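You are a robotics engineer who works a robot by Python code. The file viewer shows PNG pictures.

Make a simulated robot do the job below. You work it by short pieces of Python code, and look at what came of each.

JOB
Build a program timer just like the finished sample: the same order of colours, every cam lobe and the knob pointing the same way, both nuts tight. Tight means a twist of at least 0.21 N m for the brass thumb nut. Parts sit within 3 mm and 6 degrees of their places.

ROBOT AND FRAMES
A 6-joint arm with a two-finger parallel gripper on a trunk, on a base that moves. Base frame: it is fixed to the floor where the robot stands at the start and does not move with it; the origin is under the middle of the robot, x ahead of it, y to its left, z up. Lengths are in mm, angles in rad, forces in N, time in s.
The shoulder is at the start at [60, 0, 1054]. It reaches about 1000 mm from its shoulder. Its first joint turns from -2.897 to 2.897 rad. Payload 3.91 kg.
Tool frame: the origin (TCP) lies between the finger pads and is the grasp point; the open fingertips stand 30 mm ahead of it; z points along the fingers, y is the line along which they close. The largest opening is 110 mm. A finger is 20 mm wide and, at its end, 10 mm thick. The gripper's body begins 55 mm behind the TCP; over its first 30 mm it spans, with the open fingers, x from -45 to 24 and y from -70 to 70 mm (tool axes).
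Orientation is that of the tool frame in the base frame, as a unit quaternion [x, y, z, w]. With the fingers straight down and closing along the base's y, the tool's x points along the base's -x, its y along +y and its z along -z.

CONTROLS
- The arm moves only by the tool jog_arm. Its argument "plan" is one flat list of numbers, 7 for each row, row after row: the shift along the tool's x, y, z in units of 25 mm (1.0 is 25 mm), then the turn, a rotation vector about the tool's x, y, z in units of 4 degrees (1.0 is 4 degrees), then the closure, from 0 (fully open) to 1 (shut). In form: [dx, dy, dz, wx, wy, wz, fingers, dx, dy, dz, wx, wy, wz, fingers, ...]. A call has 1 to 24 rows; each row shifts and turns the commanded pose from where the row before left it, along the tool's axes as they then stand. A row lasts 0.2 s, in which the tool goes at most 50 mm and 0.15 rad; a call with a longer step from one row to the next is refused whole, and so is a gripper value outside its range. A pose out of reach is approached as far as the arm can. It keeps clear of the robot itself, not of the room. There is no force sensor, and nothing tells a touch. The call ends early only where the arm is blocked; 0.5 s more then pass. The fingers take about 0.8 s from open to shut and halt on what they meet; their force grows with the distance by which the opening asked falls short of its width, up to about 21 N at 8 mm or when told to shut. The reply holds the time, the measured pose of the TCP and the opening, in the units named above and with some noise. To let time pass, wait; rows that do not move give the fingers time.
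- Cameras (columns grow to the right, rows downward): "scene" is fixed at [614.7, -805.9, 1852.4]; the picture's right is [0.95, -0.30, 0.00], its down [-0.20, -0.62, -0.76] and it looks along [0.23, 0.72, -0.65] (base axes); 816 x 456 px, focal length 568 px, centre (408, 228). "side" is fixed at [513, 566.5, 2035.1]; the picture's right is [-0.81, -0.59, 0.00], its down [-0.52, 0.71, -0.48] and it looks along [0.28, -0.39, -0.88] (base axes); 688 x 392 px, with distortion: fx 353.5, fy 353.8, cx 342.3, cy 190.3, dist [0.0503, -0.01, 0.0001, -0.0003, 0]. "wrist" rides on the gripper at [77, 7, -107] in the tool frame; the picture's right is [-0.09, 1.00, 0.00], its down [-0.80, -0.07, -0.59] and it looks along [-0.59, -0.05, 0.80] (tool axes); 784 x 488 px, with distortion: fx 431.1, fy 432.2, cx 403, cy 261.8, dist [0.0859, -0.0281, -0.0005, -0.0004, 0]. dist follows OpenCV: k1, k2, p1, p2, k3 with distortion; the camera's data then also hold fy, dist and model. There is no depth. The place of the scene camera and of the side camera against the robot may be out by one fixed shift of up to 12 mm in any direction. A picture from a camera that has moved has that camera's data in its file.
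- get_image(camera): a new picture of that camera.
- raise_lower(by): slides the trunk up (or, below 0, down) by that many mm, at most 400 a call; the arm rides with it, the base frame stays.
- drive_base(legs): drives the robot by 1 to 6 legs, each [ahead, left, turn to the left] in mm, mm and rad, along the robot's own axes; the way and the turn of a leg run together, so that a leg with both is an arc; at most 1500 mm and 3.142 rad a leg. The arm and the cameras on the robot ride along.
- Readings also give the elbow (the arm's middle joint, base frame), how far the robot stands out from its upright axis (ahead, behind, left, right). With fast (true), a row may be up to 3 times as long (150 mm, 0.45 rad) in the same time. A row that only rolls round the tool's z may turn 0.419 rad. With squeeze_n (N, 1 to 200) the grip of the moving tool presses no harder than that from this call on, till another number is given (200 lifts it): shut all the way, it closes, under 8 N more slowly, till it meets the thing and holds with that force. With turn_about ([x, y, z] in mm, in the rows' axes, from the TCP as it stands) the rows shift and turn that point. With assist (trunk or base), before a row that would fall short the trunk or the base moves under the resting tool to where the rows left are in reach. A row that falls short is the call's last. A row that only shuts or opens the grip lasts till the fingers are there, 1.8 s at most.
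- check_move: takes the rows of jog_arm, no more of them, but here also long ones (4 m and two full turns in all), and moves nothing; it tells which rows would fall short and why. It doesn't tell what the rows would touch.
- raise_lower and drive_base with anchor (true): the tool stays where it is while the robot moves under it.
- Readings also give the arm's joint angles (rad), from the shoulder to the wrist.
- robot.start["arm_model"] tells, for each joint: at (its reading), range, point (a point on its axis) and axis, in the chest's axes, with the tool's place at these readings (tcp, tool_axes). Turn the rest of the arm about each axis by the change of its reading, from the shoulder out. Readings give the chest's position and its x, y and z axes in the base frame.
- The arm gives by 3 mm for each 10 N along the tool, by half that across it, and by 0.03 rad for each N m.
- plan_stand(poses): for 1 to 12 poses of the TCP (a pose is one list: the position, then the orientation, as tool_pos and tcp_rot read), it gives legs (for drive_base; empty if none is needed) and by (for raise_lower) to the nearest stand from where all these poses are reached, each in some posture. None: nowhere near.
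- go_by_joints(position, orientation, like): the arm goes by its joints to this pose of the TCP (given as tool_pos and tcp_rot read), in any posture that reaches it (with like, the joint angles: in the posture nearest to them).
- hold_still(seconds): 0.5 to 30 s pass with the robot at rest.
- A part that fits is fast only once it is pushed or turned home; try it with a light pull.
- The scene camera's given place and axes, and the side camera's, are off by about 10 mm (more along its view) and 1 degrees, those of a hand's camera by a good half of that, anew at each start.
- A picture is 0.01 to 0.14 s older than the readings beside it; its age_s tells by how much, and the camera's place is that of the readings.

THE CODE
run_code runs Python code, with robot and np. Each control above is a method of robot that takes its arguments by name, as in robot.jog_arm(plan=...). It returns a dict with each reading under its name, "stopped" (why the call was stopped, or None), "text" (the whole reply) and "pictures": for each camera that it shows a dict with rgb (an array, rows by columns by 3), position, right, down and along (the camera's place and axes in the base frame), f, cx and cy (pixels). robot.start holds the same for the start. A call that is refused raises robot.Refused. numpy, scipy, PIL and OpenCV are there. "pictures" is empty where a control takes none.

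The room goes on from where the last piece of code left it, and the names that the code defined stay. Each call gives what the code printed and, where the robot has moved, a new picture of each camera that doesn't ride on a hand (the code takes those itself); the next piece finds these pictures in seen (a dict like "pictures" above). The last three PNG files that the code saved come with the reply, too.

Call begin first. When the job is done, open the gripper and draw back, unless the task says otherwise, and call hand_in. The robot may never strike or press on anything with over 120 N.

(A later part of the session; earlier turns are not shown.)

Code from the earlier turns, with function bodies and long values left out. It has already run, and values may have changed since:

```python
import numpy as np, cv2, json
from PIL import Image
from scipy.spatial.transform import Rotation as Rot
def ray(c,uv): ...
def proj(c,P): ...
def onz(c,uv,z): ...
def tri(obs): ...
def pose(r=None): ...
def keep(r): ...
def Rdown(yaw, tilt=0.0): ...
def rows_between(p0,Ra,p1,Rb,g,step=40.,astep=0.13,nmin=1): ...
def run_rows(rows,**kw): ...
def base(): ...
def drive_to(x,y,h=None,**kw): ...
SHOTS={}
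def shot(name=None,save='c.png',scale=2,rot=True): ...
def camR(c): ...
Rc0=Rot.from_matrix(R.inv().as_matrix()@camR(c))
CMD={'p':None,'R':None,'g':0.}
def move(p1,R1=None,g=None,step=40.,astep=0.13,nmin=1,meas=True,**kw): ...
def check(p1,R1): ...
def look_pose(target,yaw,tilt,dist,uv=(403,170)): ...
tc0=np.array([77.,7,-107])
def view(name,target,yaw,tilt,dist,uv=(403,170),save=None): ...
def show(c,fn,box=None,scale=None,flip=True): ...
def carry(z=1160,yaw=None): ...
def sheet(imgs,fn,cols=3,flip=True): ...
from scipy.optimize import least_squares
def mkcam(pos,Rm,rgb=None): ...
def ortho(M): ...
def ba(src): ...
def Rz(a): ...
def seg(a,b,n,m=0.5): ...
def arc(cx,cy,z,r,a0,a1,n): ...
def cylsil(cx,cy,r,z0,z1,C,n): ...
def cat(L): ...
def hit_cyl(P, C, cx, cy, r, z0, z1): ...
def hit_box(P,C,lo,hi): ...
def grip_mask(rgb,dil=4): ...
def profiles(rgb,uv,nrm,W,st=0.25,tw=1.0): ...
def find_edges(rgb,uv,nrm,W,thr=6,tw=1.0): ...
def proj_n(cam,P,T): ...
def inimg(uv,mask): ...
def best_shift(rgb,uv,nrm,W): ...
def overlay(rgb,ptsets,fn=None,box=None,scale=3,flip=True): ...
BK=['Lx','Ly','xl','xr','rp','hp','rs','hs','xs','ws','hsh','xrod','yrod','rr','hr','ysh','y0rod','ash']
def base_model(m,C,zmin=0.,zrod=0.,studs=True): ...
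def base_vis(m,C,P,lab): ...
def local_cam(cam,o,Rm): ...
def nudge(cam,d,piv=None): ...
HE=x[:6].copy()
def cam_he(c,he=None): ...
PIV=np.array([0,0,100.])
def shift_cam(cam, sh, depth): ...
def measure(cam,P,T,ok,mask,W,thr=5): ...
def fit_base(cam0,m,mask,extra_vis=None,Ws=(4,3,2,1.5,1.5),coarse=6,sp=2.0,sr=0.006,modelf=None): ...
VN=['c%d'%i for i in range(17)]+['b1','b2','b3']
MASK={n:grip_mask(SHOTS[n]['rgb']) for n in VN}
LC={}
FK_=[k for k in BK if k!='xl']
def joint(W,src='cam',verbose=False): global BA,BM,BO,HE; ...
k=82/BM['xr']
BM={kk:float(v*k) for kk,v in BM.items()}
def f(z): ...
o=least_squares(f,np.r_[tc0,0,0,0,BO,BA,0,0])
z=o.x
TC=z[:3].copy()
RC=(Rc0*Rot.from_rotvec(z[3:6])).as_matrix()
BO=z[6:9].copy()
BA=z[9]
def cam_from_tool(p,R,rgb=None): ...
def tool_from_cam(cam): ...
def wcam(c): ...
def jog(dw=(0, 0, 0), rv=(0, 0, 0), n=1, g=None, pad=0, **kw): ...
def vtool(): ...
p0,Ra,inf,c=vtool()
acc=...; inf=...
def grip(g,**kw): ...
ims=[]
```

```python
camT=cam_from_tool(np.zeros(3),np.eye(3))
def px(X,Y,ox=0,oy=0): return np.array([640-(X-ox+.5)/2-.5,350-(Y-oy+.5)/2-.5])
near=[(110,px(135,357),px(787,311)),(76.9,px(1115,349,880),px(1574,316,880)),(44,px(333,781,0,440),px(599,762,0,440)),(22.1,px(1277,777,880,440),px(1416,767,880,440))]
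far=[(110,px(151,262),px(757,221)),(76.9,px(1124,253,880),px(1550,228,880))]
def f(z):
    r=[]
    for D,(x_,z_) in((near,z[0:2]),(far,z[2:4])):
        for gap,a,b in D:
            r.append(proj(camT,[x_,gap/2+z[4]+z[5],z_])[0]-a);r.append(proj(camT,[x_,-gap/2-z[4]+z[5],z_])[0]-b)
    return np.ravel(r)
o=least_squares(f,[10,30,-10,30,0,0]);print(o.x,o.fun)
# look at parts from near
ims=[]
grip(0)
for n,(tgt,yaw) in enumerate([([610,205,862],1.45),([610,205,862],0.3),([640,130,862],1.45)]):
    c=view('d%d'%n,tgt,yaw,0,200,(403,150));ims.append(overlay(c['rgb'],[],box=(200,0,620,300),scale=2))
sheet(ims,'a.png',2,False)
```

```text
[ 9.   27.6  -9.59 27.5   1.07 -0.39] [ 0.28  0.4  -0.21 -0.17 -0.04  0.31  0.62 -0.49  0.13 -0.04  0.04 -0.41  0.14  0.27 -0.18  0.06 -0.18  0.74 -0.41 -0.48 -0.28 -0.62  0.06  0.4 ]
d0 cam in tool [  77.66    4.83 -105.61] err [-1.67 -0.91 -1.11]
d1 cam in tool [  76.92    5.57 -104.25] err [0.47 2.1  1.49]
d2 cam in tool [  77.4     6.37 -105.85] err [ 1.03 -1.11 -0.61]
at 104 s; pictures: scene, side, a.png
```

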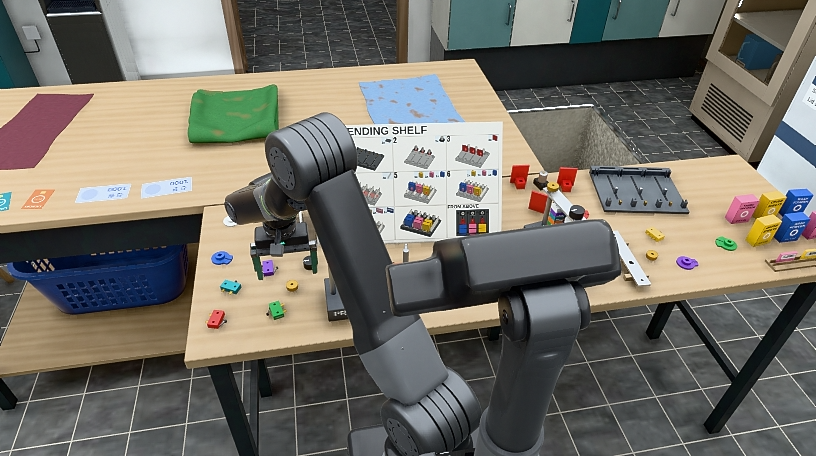

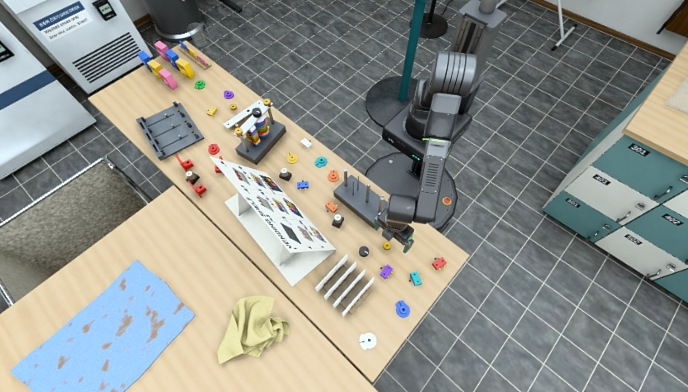

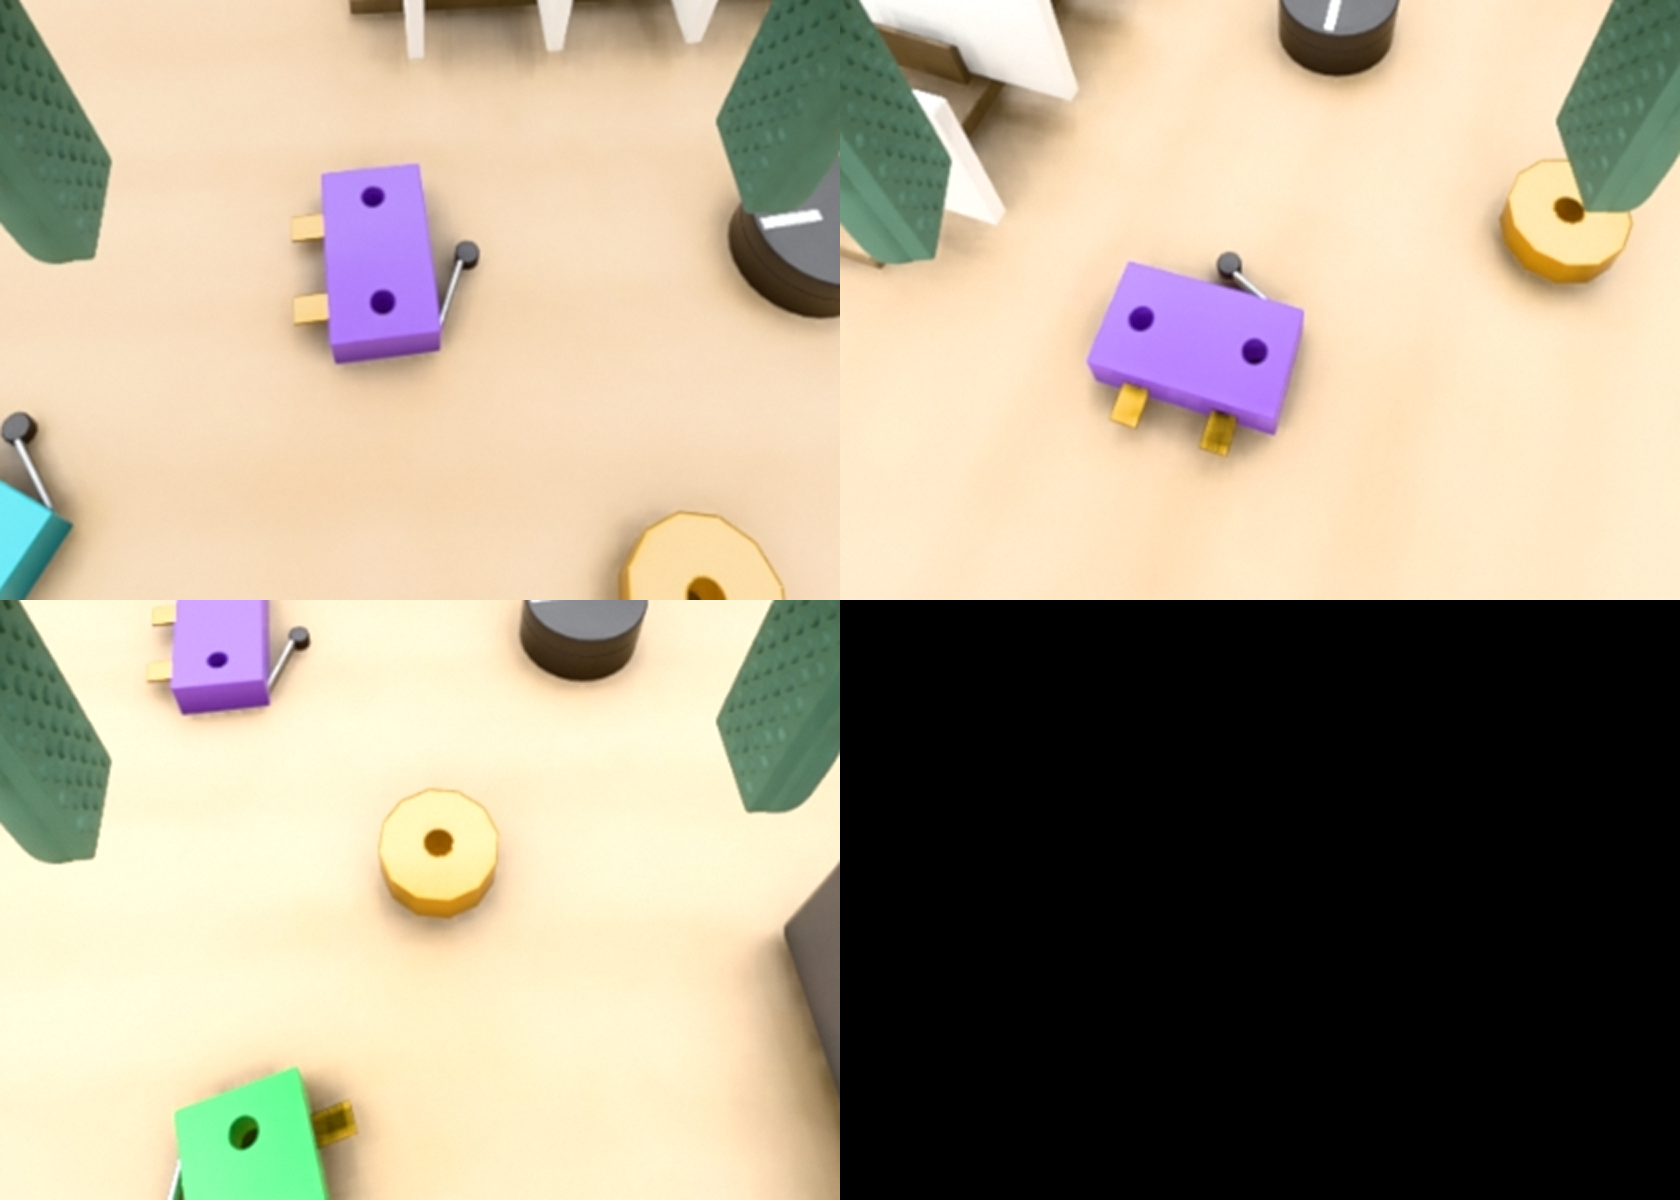

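```python
p,R=pose();move([p[0],p[1],1080],R)
TC=np.array([76.7,4.0,-106.6]);BO[2]=891.8
camT=cam_from_tool(np.zeros(3),np.eye(3))
def crop_at(cam,P,r=50,scale=6,pts=()):
    u,v=proj(cam,P)[0];u=int(np.clip(u,r,784-r));v=int(np.clip(v,r,488-r))
    return overlay(cam['rgb'],list(pts),box=(u-r,v-r,u+r,v+r),scale=scale)
def sheetpx(i,X,Y): return np.array([699-(X-(i%3)*600),344-(Y-(i//3)*345)],float)
oc=tri([(LC['c3'],sheetpx(3,489,557)),(LC['c4'],sheetpx(4,1121,602)),(LC['c10'],sheetpx(10,1085,1256)),(LC['c14'],sheetpx(3,546,621))]);print(oc)
osw=tri([(LC['c3'],sheetpx(3,374,450)),(LC['c0'],sheetpx(0,211,149)),(LC['c9'],sheetpx(9,433,1244)),(LC['c14'],sheetpx(3,388,495))]);print(osw)
kn=tri([(LC['c3'],sheetpx(3,158,409)),(LC['c7'],sheetpx(7,1018,801)),(LC['c10'],sheetpx(10,690,1269))]);print(kn)
nt=tri([(LC['c5'],sheetpx(5,1404,403)),(LC['c7'],sheetpx(7,940,769)),(LC['c14'],sheetpx(3,74,539))]);print(nt)
sheet([crop_at(LC[n],oc[0]) for n in('c14','c10','b2')]+[crop_at(LC[n],osw[0]) for n in('c14','c1','c9')],'a.png',3,False)
```

```text
(array([160.97, -12.21, -33.1 ]), [array([0. , 0.1]), array([-0.8, -0.9]), array([1. , 0.4]), array([-0.2, -0.1])])
(array([ 73.22,  88.44, -31.25]), [array([-0.3, -0. ]), array([0.3, 0. ]), array([0.7, 0.1]), array([-0.4, -0.2])])
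(array([-128.99,  139.13,  -27.16]), [array([-1.1,  0.4]), array([0.1, 0.8]), array([ 0.2, -0.7])])
(array([-175.  ,   69.78,  -28.43]), [array([0.1, 0.2]), array([-0. ,  0.1]), array([-0.4, -0.1])])
at 105 s; pictures: scene, side, a.png
```

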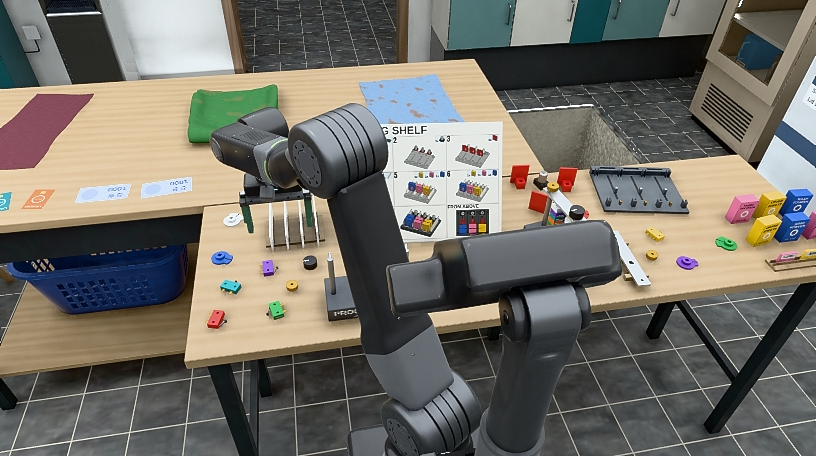

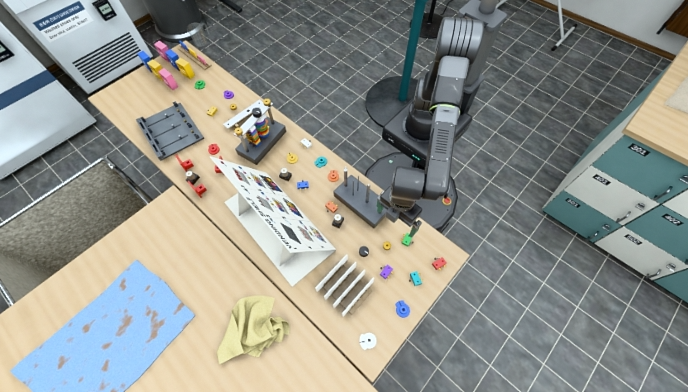

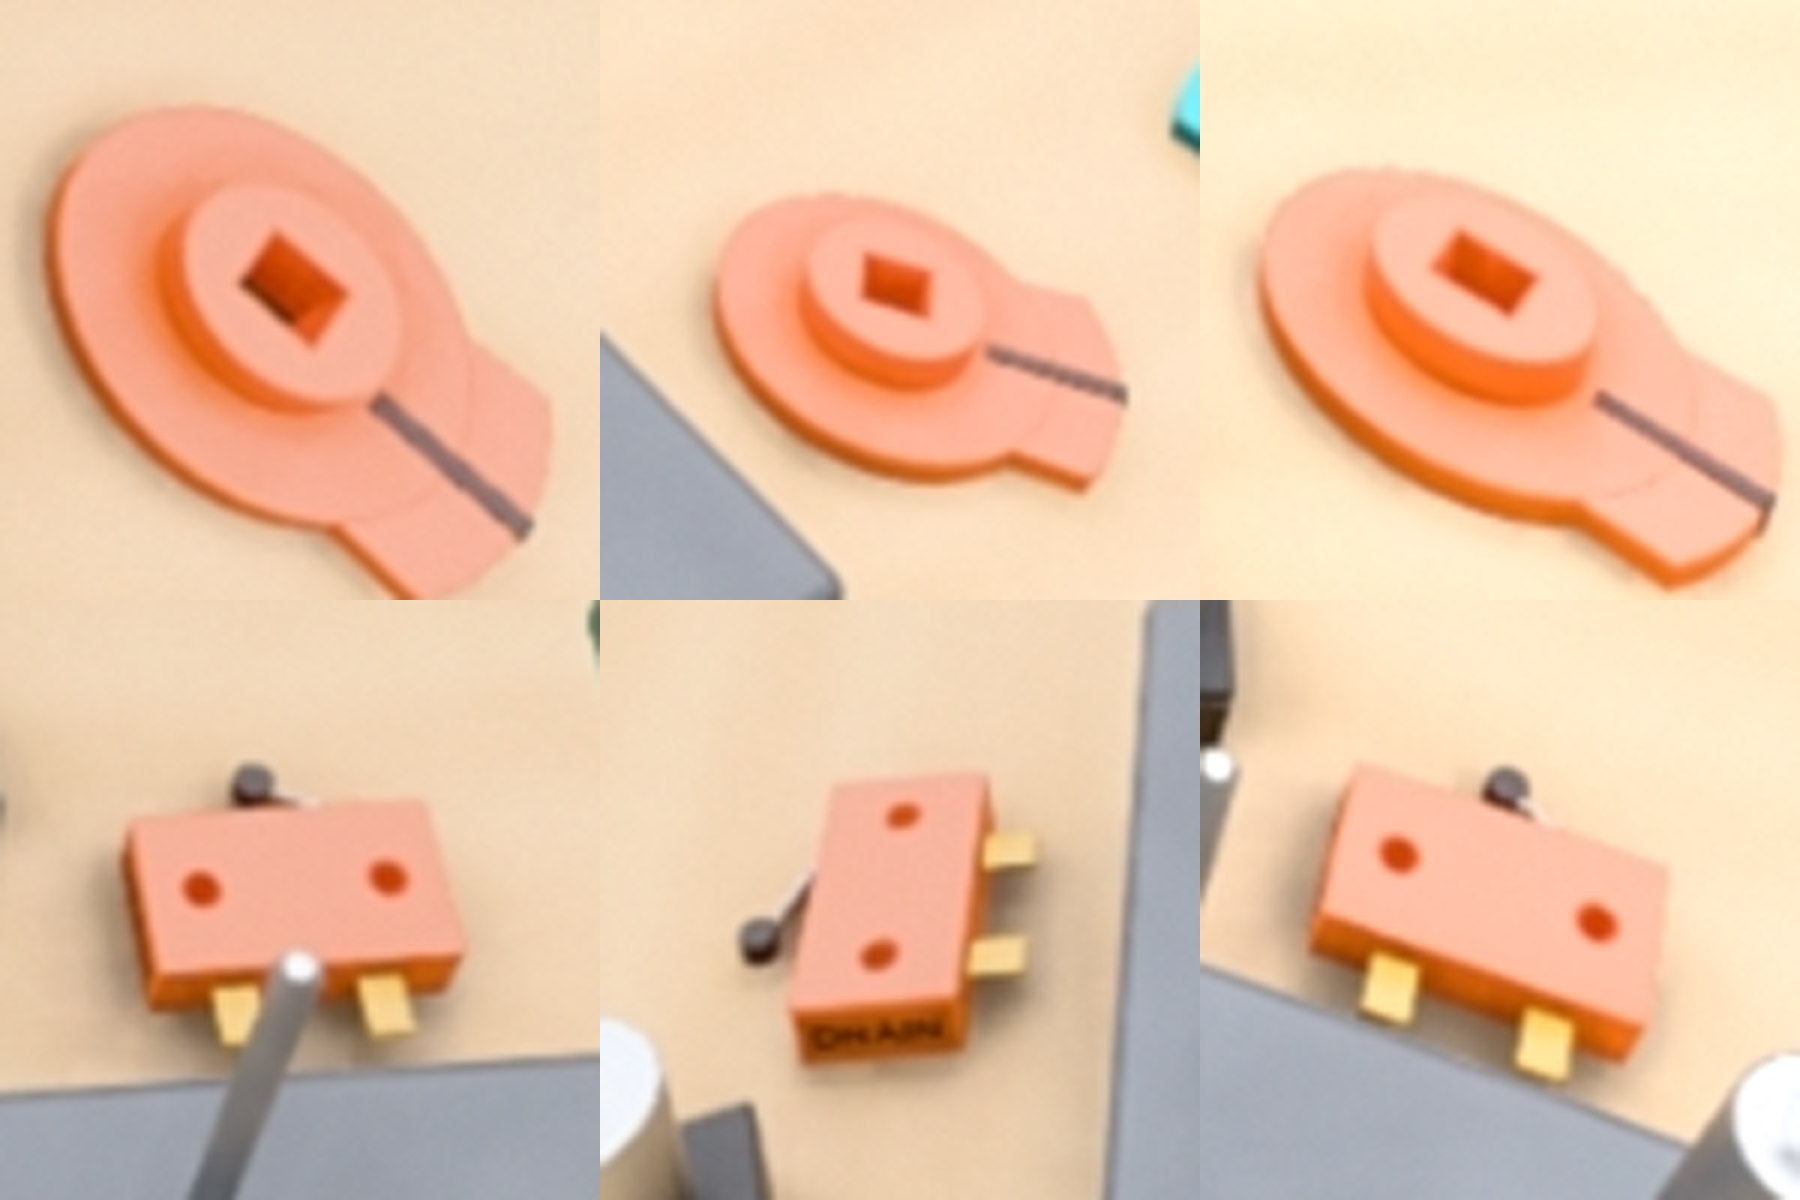

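```python
src4=r'''
def sw_model(m,C):
    a,b,h=m['a'],m['b'],m['h'];L=[];cs=[(1,1),(-1,1),(-1,-1),(1,-1)]
    for i,(x,y) in enumerate(cs):
        x2,y2=cs[(i+1)%4];n=12 if i%2==0 else 20
        L.append((*seg([x*a,y*b,h],[x2*a,y2*b,h],n,1.),'top%d'%i))
        L.append((*seg([x*a,y*b,0],[x2*a,y2*b,0],n//2,1.),'bot%d'%i))
        L.append((*seg([x*a,y*b,0],[x*a,y*b,h],3,1.),'ver%d'%i))
    for sg in(1,-1): L.append((*arc(m['ox'],sg*m['hy'],h,m['r'],0,2*np.pi,16),'hole'))
    return cat(L)
def sw_vis(m,C,P,lab):
    ok=np.ones(len(P),bool);a,b=m['a'],m['b']
    fv=[C[1]>b,C[0]<-a,C[1]<-b,C[0]>a];D=C[2]*0.18;fs=[C[1]>b+D,C[0]<-a-D,C[1]<-b-D,C[0]>a+D]
    for i in range(4):
        ok[lab=='bot%d'%i]=fs[i]
        if fv[i] and not fs[i]: ok[lab=='top%d'%i]=False
        ok[lab=='ver%d'%i]=(fs[i] and not fv[i-1]) or (fs[i-1] and not fv[i])
    ok&=~((lab=='bot3')&(abs(abs(P[:,1])-10)<5.5))&~((lab=='bot1')&(P[:,1]>-6))
    return ok
def cam_model(m,C):
    R_,t,rh,h,w,RL,ph=m['R'],m['t'],m['rh'],m['h'],m['w'],m['RL'],m['ph'];L=[]
    pg=m.get('pg',ph+0.4)
    L.append((*arc(0,0,t,R_,pg,2*np.pi-pg,50),'disc'));L.append((*arc(0,0,0,R_,pg,2*np.pi-pg,30),'dbot'))
    L.append((*arc(0,0,h,rh,0,2*np.pi,32),'hub'))
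    L.append((*arc(0,0,t,rh,0,2*np.pi,20),'hfoot'))
    for sg in(1,-1):
        L.append((*arc(0,0,t,RL,sg*0.09,sg*(ph-0.06),6),'lobe'))
        L.append((*seg([rh+3,sg*m['lw'],t+.1],[RL-1,sg*m['lw'],t+.1],12),'line'))
    cs=[(1,1),(-1,1),(-1,-1),(1,-1)]
    for i,(x,y) in enumerate(cs):
        x2,y2=cs[(i+1)%4];L.append((*seg([x*w,y*w,h],[x2*w,y2*w,h],8,1.5),'hole'))
    return cat(L)
def cam_vis(m,C,P,lab):
    ok=np.ones(len(P),bool);D=C-P;rad=P[:,:2]/(np.linalg.norm(P[:,:2],axis=1,keepdims=True)+1e-9)
    s_=(D[:,:2]*rad).sum(1)/D[:,2]
    ok&=~((lab=='dbot')&(s_<0.3))&~((lab=='hfoot')&(s_<0.25))
    ok&=~(((lab=='disc')|(lab=='lobe'))&(s_>0.03)&(s_<0.3))
    low=(lab=='disc')|(lab=='lobe')|(lab=='line')
    ok&=~(low&hit_cyl(P,C,0,0,m['rh']+1,0,m['h']+.5))
    return ok
def pR(q): return Rz(q[3])@Rot.from_rotvec([q[4],q[5],0]).as_matrix()
def fit_part(kind,m,views,q,freeq=(0,1,3),freem=(),Ws=(4,3,2,1.5,1.5),coarse=0,prior=None,wts=None,thr=4,extra=None):
    modelf,visf=KINDS[kind];m=dict(m);q=np.array(q,float);freeq=list(freeq);q0=q.copy()
    if coarse:
        cam,mask=views[0];lc=local_cam(cam,q[:3],pR(q));P,T,lab=modelf(m,lc['position']);uv,nr=proj_n(lc,P,T);ok=visf(m,lc['position'],P,lab)&inimg(uv,mask)
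        sh=best_shift(cam['rgb'],uv[ok],nr[ok],coarse);top=q[:3]+pR(q)@[0,0,m['h']]
        q[:2]+=(onz(cam,proj(cam,top)[0]+sh,top[2])-top)[:2]
    for W in Ws:
        D=[]
        for cam,mask in views:
            lc=local_cam(cam,q[:3],pR(q));P,T,lab=modelf(m,lc['position']);ok=visf(m,lc['position'],P,lab)
            if extra is not None: ok&=extra(lc['position'],P,lab)
            if (ok&inimg(proj(lc,P),mask)).sum()<8: continue
            idx,qq,nr,w=measure(lc,P,T,ok,mask,W,thr)
            w=w*np.array([(wts or WTS).get(l.rstrip('0123456789'),1.) for l in lab[idx]])
            D.append((cam,idx,qq,nr,w,lab[idx]))
        def un(z):
            q2=q.copy();q2[freeq]=z[:len(freeq)];m2=dict(m);m2.update(zip(freem,z[len(freeq):]));return q2,m2
        def raw(z):
            q2,m2=un(z);o=[]
            for cam,idx,qq,nr,w,_ in D:
                lc=local_cam(cam,q2[:3],pR(q2));uv=proj(lc,modelf(m2,lc['position'])[0][idx]);o.append((((uv-qq)*nr).sum(1),uv))
            return o
        def f(z):
            r=[a[0]*d[4]/0.4 for a,d in zip(raw(z),D)]
            if prior is not None: r.append(((un(z)[0]-q0)/np.array(prior))[freeq])
            return np.concatenate(r)
        o=least_squares(f,np.r_[q[freeq],[m[k] for k in freem]],loss='cauchy',f_scale=max(W/1.5,1.),x_scale='jac',diff_step=None);q,m=un(o.x)
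    rr=raw(o.x);res=np.concatenate([a[0] for a in rr])
    sd=np.sqrt(np.abs(np.diag(np.linalg.pinv(o.jac.T@o.jac))))
    return q,m,dict(res=res,lab=np.concatenate([d[5] for d in D]),uv=[a[1] for a in rr],qq=[d[2] for d in D],mad=np.median(abs(res)),n=len(res),sd=sd)
WTS={'bot':0.4,'dbot':0.4,'hfoot':0.4,'ver':0.6}
KINDS={'sw':(sw_model,sw_vis),'cam':(cam_model,cam_vis)}
def part_uv(kind,m,cam,q,mask=None):
    modelf,visf=KINDS[kind];lc=local_cam(cam,q[:3],pR(q));P,T,lab=modelf(m,lc['position']);uv=proj(lc,P)
    return uv[visf(m,lc['position'],P,lab)&inimg(uv,mask)]
'''
open('vis4.py','w').write(src4);exec(src4)
rd=lambda m:{k:round(float(v),2) for k,v in m.items()}
SW=dict(a=12,b=21,h=12.5,ox=0,hy=13,r=2.6)
vs=['c3','c0','c1','c2','c5','c9','c12','c13','c14']
q,SW1,inf=fit_part('sw',SW,[(LC[n],MASK[n]) for n in vs],[73.2,88.4,-43.7,-np.pi/2-0.02,0,0],freeq=(0,1,2,3),freem=list(SW),Ws=(4,4,3,2,1.5,1.5))
print(q,rd(SW1),inf['mad'],inf['sd']);qs=q
ims=[crop_at(LC[n],osw[0],pts=[(part_uv('sw',SW1,LC[n],q),(0,0,255))]) for n in('c14','c1','c9')]
a=onz(LC['c14'],np.array(sheetpx(3,587,660)),-40)-oc[0];print(np.arctan2(a[1],a[0]))
CM=dict(R=23,t=4,rh=11.5,h=11,w=4.6,RL=32,ph=0.4,lw=0.8)
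vs=['c3','c4','c10','c12','c13','c14','b1','b2','b3']
q,CM1,inf=fit_part('cam',CM,[(LC[n],MASK[n]) for n in vs],[161,-12.2,-44,np.arctan2(a[1],a[0]),0,0],freeq=(0,1,2,3),freem=['R','t','rh','h','w','RL','lw'],Ws=(5,4,4,3,2,1.5,1.5))
print(q,rd(CM1),inf['mad'],inf['sd'])
ims+=[crop_at(LC[n],oc[0],pts=[(part_uv('cam',CM1,LC[n],q),(0,0,255))]) for n in('c14','c10','b2')]
sheet(ims,'a.png',3,False)
```

```text
[ 73.32  88.95 -41.34  -1.57   0.     0.  ] {'a': 12.08, 'b': 21.32, 'h': 11.45, 'ox': 0.02, 'hy': 12.99, 'r': 2.34} 0.13781879859431595 [0.04 0.05 0.36 0.   0.03 0.04 0.35 0.05 0.04 0.03]
-0.8618876224340617
[159.25 -12.64 -41.93  -0.84   0.     0.  ] {'R': 22.08, 't': 4.55, 'rh': 11.23, 'h': 12.23, 'w': 4.22, 'RL': 30.03, 'ph': 0.4, 'lw': 0.0} 0.16800647548108158 [0.04 0.03 0.19 0.   0.02 0.18 0.03 0.19 0.02 0.05 0.04]
at 105 s; pictures: a.png
```

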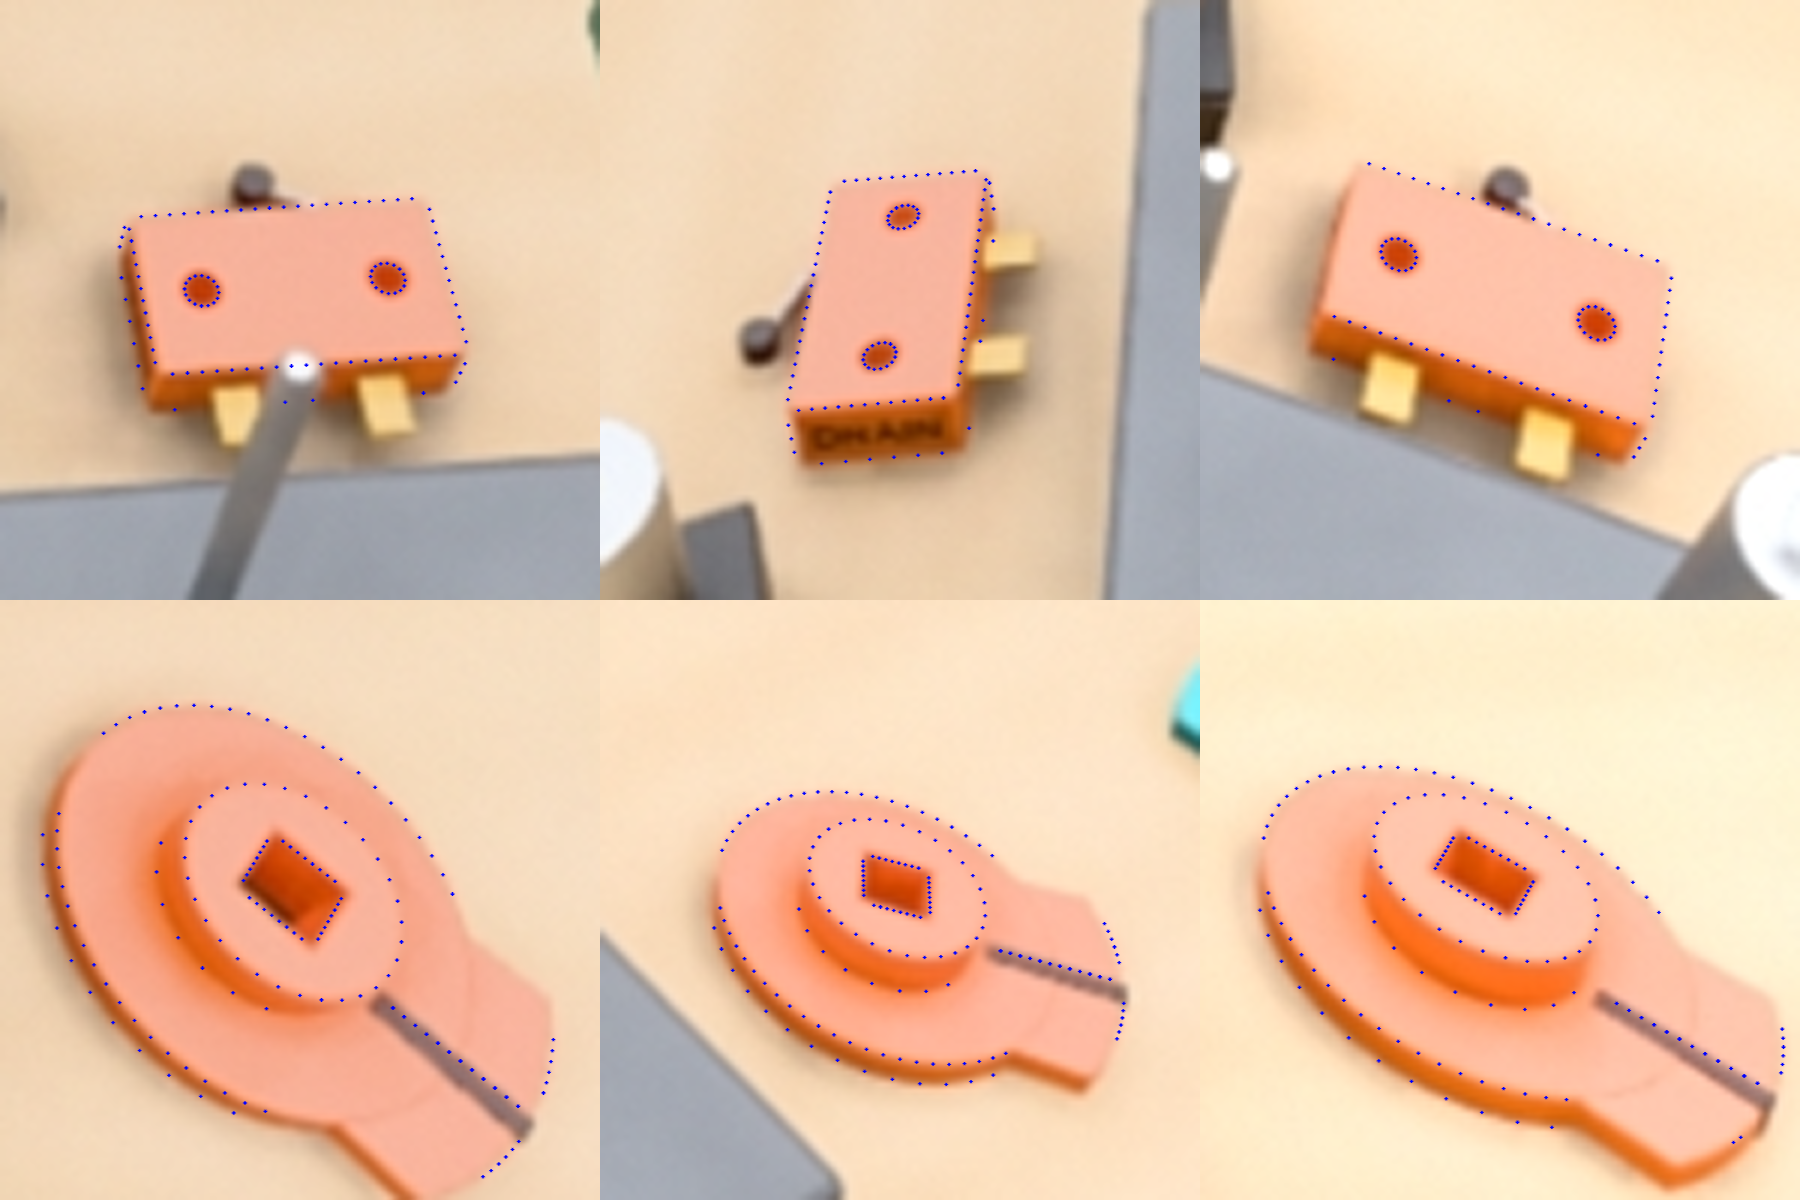

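```python
ZT=BO[2]-42
def ortho_map(cs,x0,x1,y0,y1,res=1.0,z=None):
    z=ZT+10 if z is None else z
    xs=np.arange(x0,x1,res);ys=np.arange(y1,y0,-res);X,Y=np.meshgrid(xs,ys);P=np.c_[X.ravel(),Y.ravel(),np.full(X.size,z)]
    out=np.zeros((X.size,3),np.uint8);best=np.zeros(X.size)
    for c in cs:
        cam=wcam(c);D=P-cam['position'];dep=D@cam['along'];L=np.linalg.norm(D,axis=1);uv=proj(cam,P)
        ok=(dep/L>0.65)&inimg(np.nan_to_num(np.clip(uv,-9999,9999)),grip_mask(c['rgb']));sc=(-D[:,2]/L)**3/L*ok
        im=cv2.remap(c['rgb'],uv[:,0].reshape(X.shape).astype(np.float32),uv[:,1].reshape(X.shape).astype(np.float32),cv2.INTER_LINEAR).reshape(-1,3)
        b=sc>best;out[b]=im[b];best[b]=sc[b]
    im=out.reshape(*X.shape,3).copy()
    for x_ in range(int(np.ceil(x0/100)*100),int(x1),100):
        u=int((x_-x0)/res);cv2.line(im,(u,0),(u,im.shape[0]),(0,0,0),1);cv2.putText(im,str(x_),(u+2,im.shape[0]-5),0,.45,(255,0,0),1)
    for y_ in range(int(np.ceil(y0/100)*100),int(y1),100):
        v=int((y1-y_)/res);cv2.line(im,(0,v),(im.shape[1],v),(0,0,0),1);cv2.putText(im,str(y_),(2,v-3),0,.45,(255,0,0),1)
    return im
c=view('m0',[560,280,ZT],1.9,0.0,430,(403,150))
Image.fromarray(ortho_map([SHOTS[n] for n in['c11','c15','c16','m0','s0','p2','c3']],380,1860,-200,520,0.8)).save('a.png')
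```

```text
m0 cam in tool [  78.1     6.08 -105.72] err [-0.83 -1.09  1.48]
at 107 s; pictures: scene, side, a.png
```

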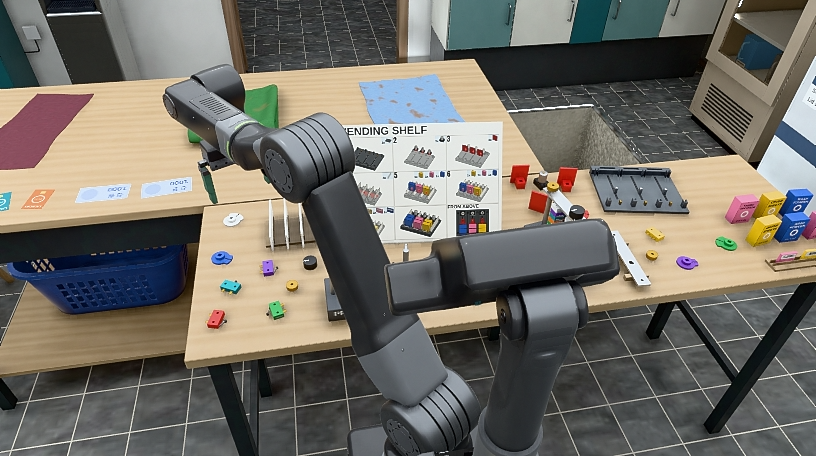

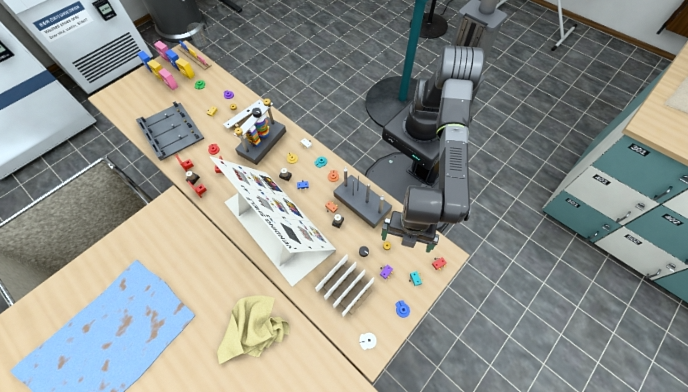

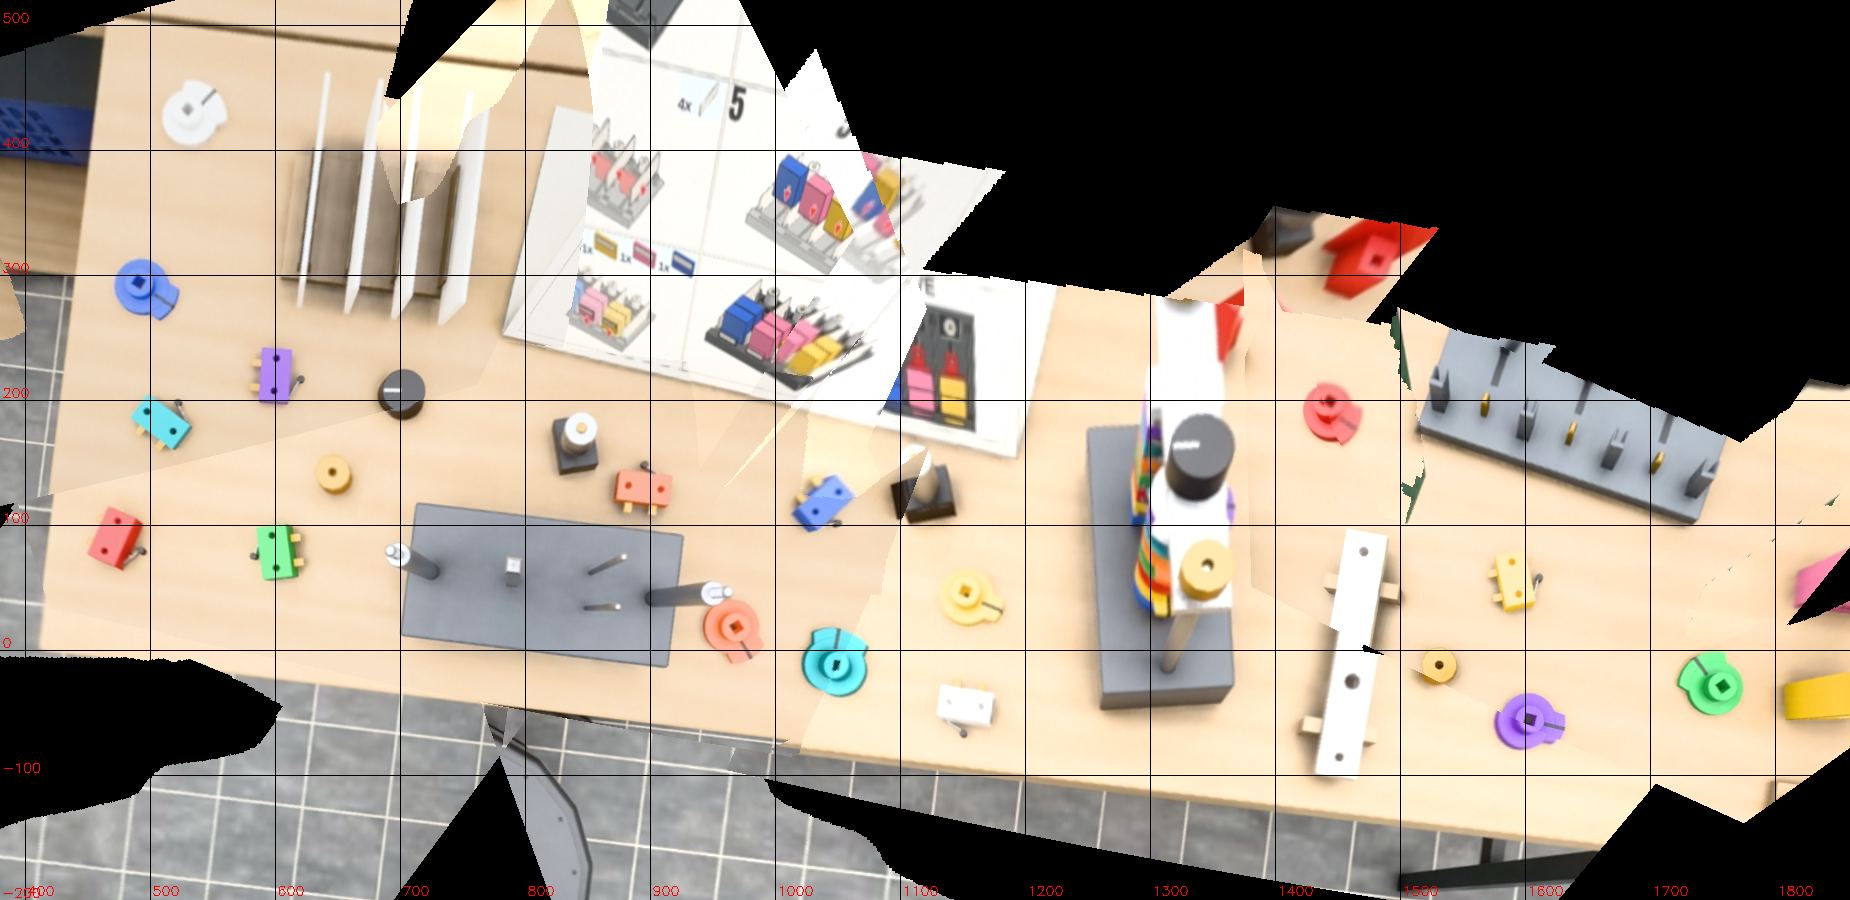

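```python
src5=r'''
D2R=np.pi/180
wrap=lambda a:(a+np.pi)%(2*np.pi)-np.pi
def yaw_of(R):
    v=R.apply([0,1,0]);return np.arctan2(v[1],v[0])-np.pi/2
def azim(p):
    b=base();sh=b[:2]+60*np.array([np.cos(b[2]),np.sin(b[2])]);return np.arctan2(p[1]-sh[1],p[0]-sh[0])
def goto(p1,yaw,g=None,step=40.,astep=0.14,pad=1):
    # upright tool, turning the way that the wrist joint allows
    p0,Ra=pose();p1=np.array(p1,float);g=CMD['g'] if g is None else g;CMD['g']=g
    a0=azim(p0);a1=a0+wrap(azim(p1)-a0);y0=a0+wrap(yaw_of(Ra)-a0);y1=a1+wrap(yaw-a1)
    assert abs(y1-a1)<2.96,('wrist limit',y1-a1)
    n=int(max(1,np.ceil(np.linalg.norm(p1-p0)/step),np.ceil(abs(y1-y0)/astep)))
    tl=(Rdown(y0).inv()*Ra).as_rotvec();n=max(n,int(np.ceil(np.hypot(abs(y1-y0),np.linalg.norm(tl))/astep)))
    rows=[];R=Ra
    for i in range(1,n+1):
        Rn=Rdown(y0+(y1-y0)*i/n)*Rot.from_rotvec(tl*(1-i/n))
        rows.append(list(R.inv().apply((p1-p0)/n)/25)+list(np.degrees((R.inv()*Rn).as_rotvec())/4)+[g]);R=Rn
    r=run_rows(rows+[[0]*6+[g]]*pad)
    pm,Rm=pose()
    if np.linalg.norm(pm-p1)>6 or abs(wrap(yaw_of(Rm)-yaw))>0.03: raise RuntimeError(('goto off',pm-p1,wrap(yaw_of(Rm)-yaw)))
    return r
ZS=1100.
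def up(z=ZS):
    p,R=pose()
    if p[2]<z-1: jog([0,0,z-p[2]],n=max(2,int((z-p[2])/30)+1))
def travel(xy,yaw,z=ZS,g=None):
    up(z);p,R=pose();goto([xy[0],xy[1],z],yaw,g=g)
def gval(gap): return float(np.clip(1-gap/110.,0,1))
def coarse_part(kind,m,cam,mask,q,W=10,yaws=np.arange(-10,10.1,2.5)):
    modelf,visf=KINDS[kind];best=(-1,None)
    img=cv2.GaussianBlur(cam['rgb'].astype(np.float32),(0,0),0.8)
    gx=cv2.Sobel(img,cv2.CV_32F,1,0)/8;gy=cv2.Sobel(img,cv2.CV_32F,0,1)/8
    gx[mask]=0;gy[mask]=0
    sh=np.array([(a,b) for a in range(-W,W+1) for b in range(-W,W+1)])
    for dy in yaws:
        q2=np.array(q,float);q2[3]+=dy*D2R
        lc=local_cam(cam,q2[:3],pR(q2));P,T,lab=modelf(m,lc['position']);uv,nr=proj_n(lc,P,T);ok=visf(m,lc['position'],P,lab)&inimg(uv,None)
        U=np.clip(np.round(uv[ok][None]+sh[:,None]).astype(int),0,[783,487]);nr=nr[ok]
        g=np.linalg.norm(gx[U[...,1],U[...,0]]*nr[None,:,0,None]+gy[U[...,1],U[...,0]]*nr[None,:,1,None],axis=2)
        sc=np.sqrt(np.minimum(g,30)).mean(1);j=sc.argmax()
        if sc[j]>best[0]: best=(sc[j],q2,sh[j])
    _,q2,s_=best;top=q2[:3]+pR(q2)@[0,0,m['h']]
    q2[:2]+=(onz(cam,proj(cam,top)[0]+s_,top[2])-top)[:2]
    return q2
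DBG=[]
def dbg(kind,m,cam,q,mask=None,r=85,scale=3.5):
    u,v=proj(cam,q[:3]+pR(q)@[0,0,m['h']/2])[0];u=int(np.clip(u,r,784-r));v=int(np.clip(v,r,488-r))
    DBG.append(cv2.resize(overlay(cam['rgb'],[(part_uv(kind,m,cam,q,mask),(255,0,0) if m.get('col') not in('red','orange') else (0,0,255))],box=(u-r,v-r,u+r,v+r),scale=4),(600,600),interpolation=cv2.INTER_AREA))
def flush(fn='a.png',last=6):
    if DBG: sheet(DBG[-last:],fn,min(3,len(DBG[-last:])),False)
    DBG.clear()
def locate(kind,m,q,W=10,yaws=np.arange(-10,10.1,2.5),name=None,show=True):
    c=shot(name,save=None);cam=wcam(c);mask=grip_mask(c['rgb'],3)
    if W: q=coarse_part(kind,m,cam,mask,q,W,yaws)
    q,_,inf=fit_part(kind,m,[(cam,mask)],q,freeq=(0,1,2,3),Ws=(3,2,1.5,1.5),prior=[5,5,2,.1,1,1])
    p,R=pose()
    print('  part',q[:3],round(np.degrees(wrap(q[3])),2),'n',inf['n'],'mad %.2f'%inf['mad'],'sd',inf['sd'][:3],'in tool',R.inv().apply(q[:3]-p))
    if show: dbg(kind,m,cam,q,mask)
    return q,inf,c
'''
open('vis5.py','w').write(src5);exec(src5)
SW=dict(a=12.05,b=21.1,h=12,ox=0,hy=13,r=2.4)
CM=dict(R=22.05,t=4.5,rh=11.15,h=12,w=4.3,RL=30.0,ph=0.4,lw=0.8)
SWP={'blue':(1037.6,117.6,135),'yellow':(1591,55,191.6),'red':(471,90,154),'green':(601.6,78,7),'orange':(895.5,130.5,-97),'teal':(509,182,233),'purple':(600,221,178),'white':(1153,-45,87)}
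CMP={'blue':(491,294,-38),'yellow':(1152,48,-22),'red':(1443,199,-38),'green':(1758,-29,129),'orange':(969,18,-55),'teal':(1049,-12,88),'purple':(1604,-55,-9),'white':(530,433,43)}
carry(1160)
drive_to(1080,-470)
x_,y_,a_=SWP['blue'];q=np.array([x_,y_,ZT,a_*D2R,0,0]);m=dict(SW,col='blue')
travel((x_,y_),q[3]+np.pi,g=gval(62))
goto([x_,y_,ZT+30+60],q[3]+np.pi,pad=2)
q,inf,c=locate('sw',m,q,W=14,name='pk');flush();show(c,'b.png')
```

```text
base [1078.   -465.6     1.45]
  part [1041.4   117.97  850.2 ] 131.74 n 106 mad 0.39 sd [0.13 0.11 0.4 ] in tool [-0.85  4.63 89.31]
at 119 s; pictures: scene, side, a.png, b.png
```

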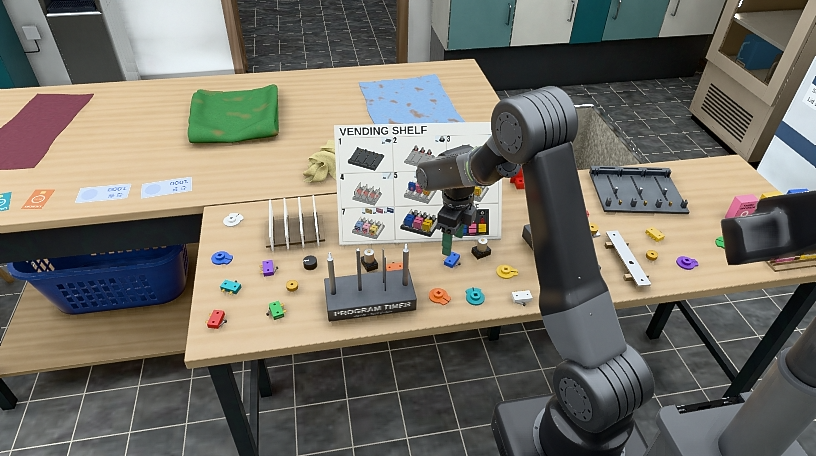

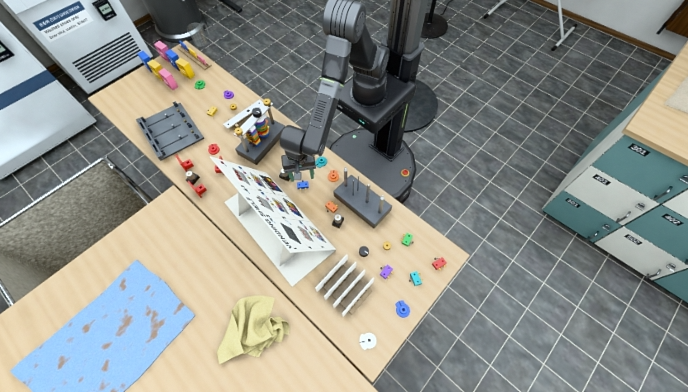

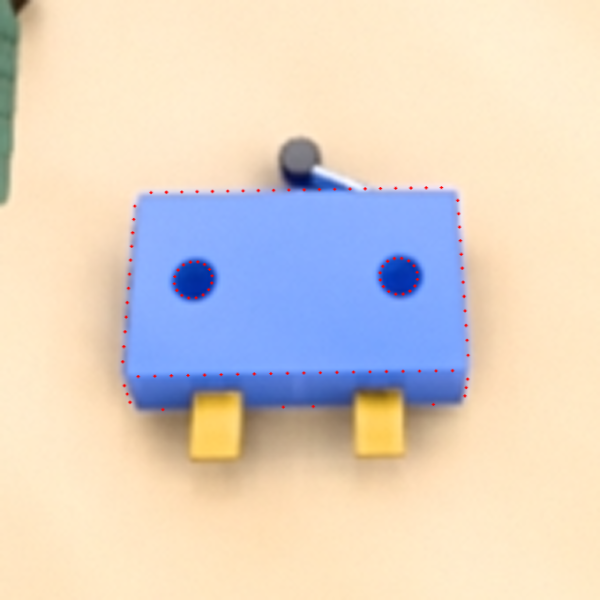

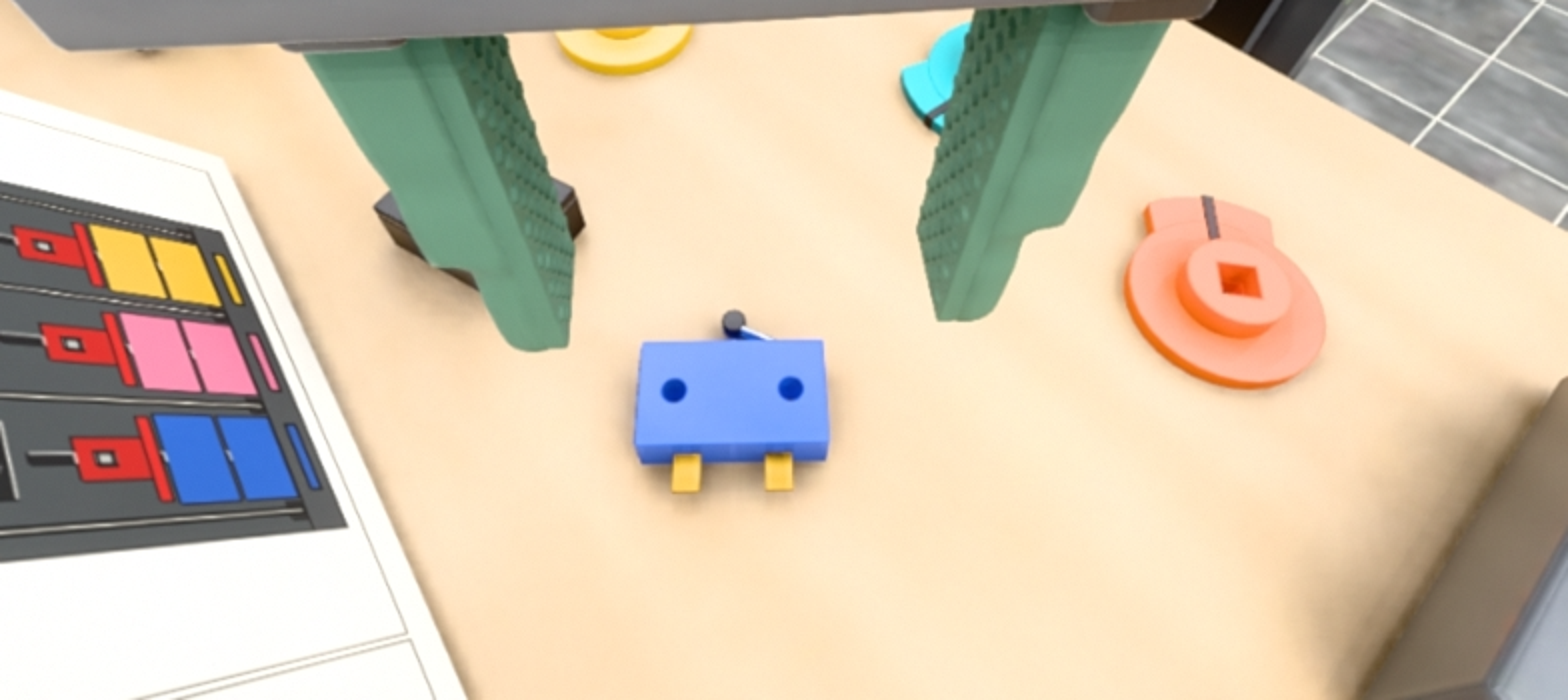

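```python
GAM=[1.0]
_LUT={}
def profiles(rgb,uv,nrm,W,st=0.25,tw=1.0):
    s_=np.arange(-W-1,W+1+1e-6,st);tan=np.c_[-nrm[:,1],nrm[:,0]]
    ga=GAM[0];img=((np.arange(256)/255.)**ga).astype(np.float32)[rgb];acc=0
    for t in(-tw,0,tw):
        X=(uv[:,0,None]+nrm[:,0,None]*s_+tan[:,0,None]*t).astype(np.float32);Y=(uv[:,1,None]+nrm[:,1,None]*s_+tan[:,1,None]*t).astype(np.float32)
        acc=acc+cv2.remap(img,X,Y,cv2.INTER_CUBIC,borderMode=cv2.BORDER_REPLICATE)/3
    k=int(round(0.75/st))
    g=np.linalg.norm(acc[:,2*k:]-acc[:,:-2*k],axis=2)/(2*k*st)
    lev=np.maximum(acc.mean((1,2)),0.02)[:,None]
    return s_[k:-k],g*255/(ga*lev**((ga-1)/ga))
vs=['c3','c0','c1','c2','c5','c9','c12','c13','c14']
for ga in(1.0,1.6,2.2):
    GAM[0]=ga
    q1,m1,inf=fit_part('sw',SW,[(LC[n],MASK[n]) for n in vs],qs,freeq=(0,1,2,3),freem=list(SW),Ws=(2,1.5));print(ga,'orange',q1[:3],rd(m1),inf['mad'])
    q1,m1,inf=fit_part('sw',SW,[(wcam(c),grip_mask(c['rgb']))],q,freeq=(0,1,2,3),freem=['a','b','r'],Ws=(2,1.5));print(ga,'blue',q1[:3],rd(m1),inf['mad'])
    cc=SHOTS['d0'];q1=coarse_part('sw',SW,wcam(cc),grip_mask(cc['rgb']),[600,221,ZT,178*D2R,0,0])
    q1,m1,inf=fit_part('sw',SW,[(wcam(cc),grip_mask(cc['rgb']))],q1,freeq=(0,1,2,3),freem=['a','b','r'],Ws=(3,2,1.5));print(ga,'purple',q1[:3],rd(m1),inf['mad'])
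    print('base mad',np.mean([fit_base(LC[n],dict(BM,**({} if ga==1 else dict(rr=2.,ws=4.,Lx=100,Ly=50,rp=6.4))),MASK[n],coarse=0,Ws=(1.5,1.5))[1]['mad'] for n in vs]))
```

```text
1.0 orange [ 73.33  88.96 -41.35] {'a': 12.08, 'b': 21.32, 'h': 11.45, 'ox': 0.02, 'hy': 12.99, 'r': 2.34} 0.1358307022171863
1.0 blue [1041.2   118.05  850.55] {'a': 11.9, 'b': 21.14, 'h': 12.0, 'ox': 0.0, 'hy': 13.0, 'r': 2.69} 0.153125438858317
1.0 purple [600.58 217.93 851.43] {'a': 11.98, 'b': 20.93, 'h': 12.0, 'ox': 0.0, 'hy': 13.0, 'r': 2.69} 0.13707562710104007
base mad 0.12450957406141074
1.6 orange [ 73.33  88.96 -41.69] {'a': 12.03, 'b': 21.29, 'h': 11.84, 'ox': 0.03, 'hy': 13.0, 'r': 2.48} 0.13531881148410588
1.6 blue [1041.18  118.06  850.6 ] {'a': 11.9, 'b': 21.14, 'h': 12.0, 'ox': 0.0, 'hy': 13.0, 'r': 2.74} 0.1716256364647007
1.6 purple [600.57 217.84 851.63] {'a': 11.88, 'b': 20.92, 'h': 12.0, 'ox': 0.0, 'hy': 13.0, 'r': 2.77} 0.13189671397012215
base mad 0.14623762031382168
2.2 orange [ 73.34  88.95 -41.86] {'a': 12.02, 'b': 21.29, 'h': 12.02, 'ox': 0.02, 'hy': 13.01, 'r': 2.53} 0.14018317488937027
2.2 blue [1041.17  118.07  850.62] {'a': 11.92, 'b': 21.15, 'h': 12.0, 'ox': 0.0, 'hy': 13.0, 'r': 2.75} 0.16317228546622248
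2.2 purple [600.57 217.8  851.72] {'a': 11.85, 'b': 20.9, 'h': 12.0, 'ox': 0.0, 'hy': 13.0, 'r': 2.82} 0.1278993390624554
base mad 0.1266309052405349
at 119 s; pictures: none, as the robot has not moved
```

```python
GAM[0]=1.0
SW=dict(a=11.95,b=21.1,h=12,ox=0,hy=13,r=2.65)
def align_to(q,yaw,dz,pad=2,n=1):
    # put the tool over the part, TCP dz above the part's underside; the yaw is set relative to the part
    p,R=pose();tgt=np.array([q[0],q[1],q[2]+dz]);rv=(Rdown(yaw)*R.inv()).as_rotvec()
    if np.hypot(rv[0],rv[1])<0.008: rv[:2]=0
    jog(tgt-p,rv,n=max(n,int(np.linalg.norm(tgt-p)/15)+1),pad=pad)
align_to(q,q[3]+np.pi,30+22)
q,inf,c=locate('sw',m,q,W=6,yaws=[0])
align_to(q,q[3]+np.pi,30+4)
q,inf,c=locate('sw',m,q,W=6,yaws=[0])
align_to(q,q[3]+np.pi,30+1.8)
q,inf,c=locate('sw',m,q,W=4,yaws=[0],name='pre')
flush();show(c,'b.png')
```

```text
part [1042.33  118.9   849.54] 131.72 n 105 mad 0.23 sd [0.08 0.1  0.23] in tool [-1.15 -0.21 53.36]
  part [1040.63  117.43  848.1 ] 131.75 n 103 mad 0.23 sd [0.07 0.08 0.17] in tool [ 0.22 -0.16 33.4 ]
  part [1042.85  118.71  848.52] 131.71 n 103 mad 0.20 sd [0.07 0.08 0.17] in tool [-0.97 -0.3  32.28]
at 121 s; pictures: scene, side, a.png, b.png
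```

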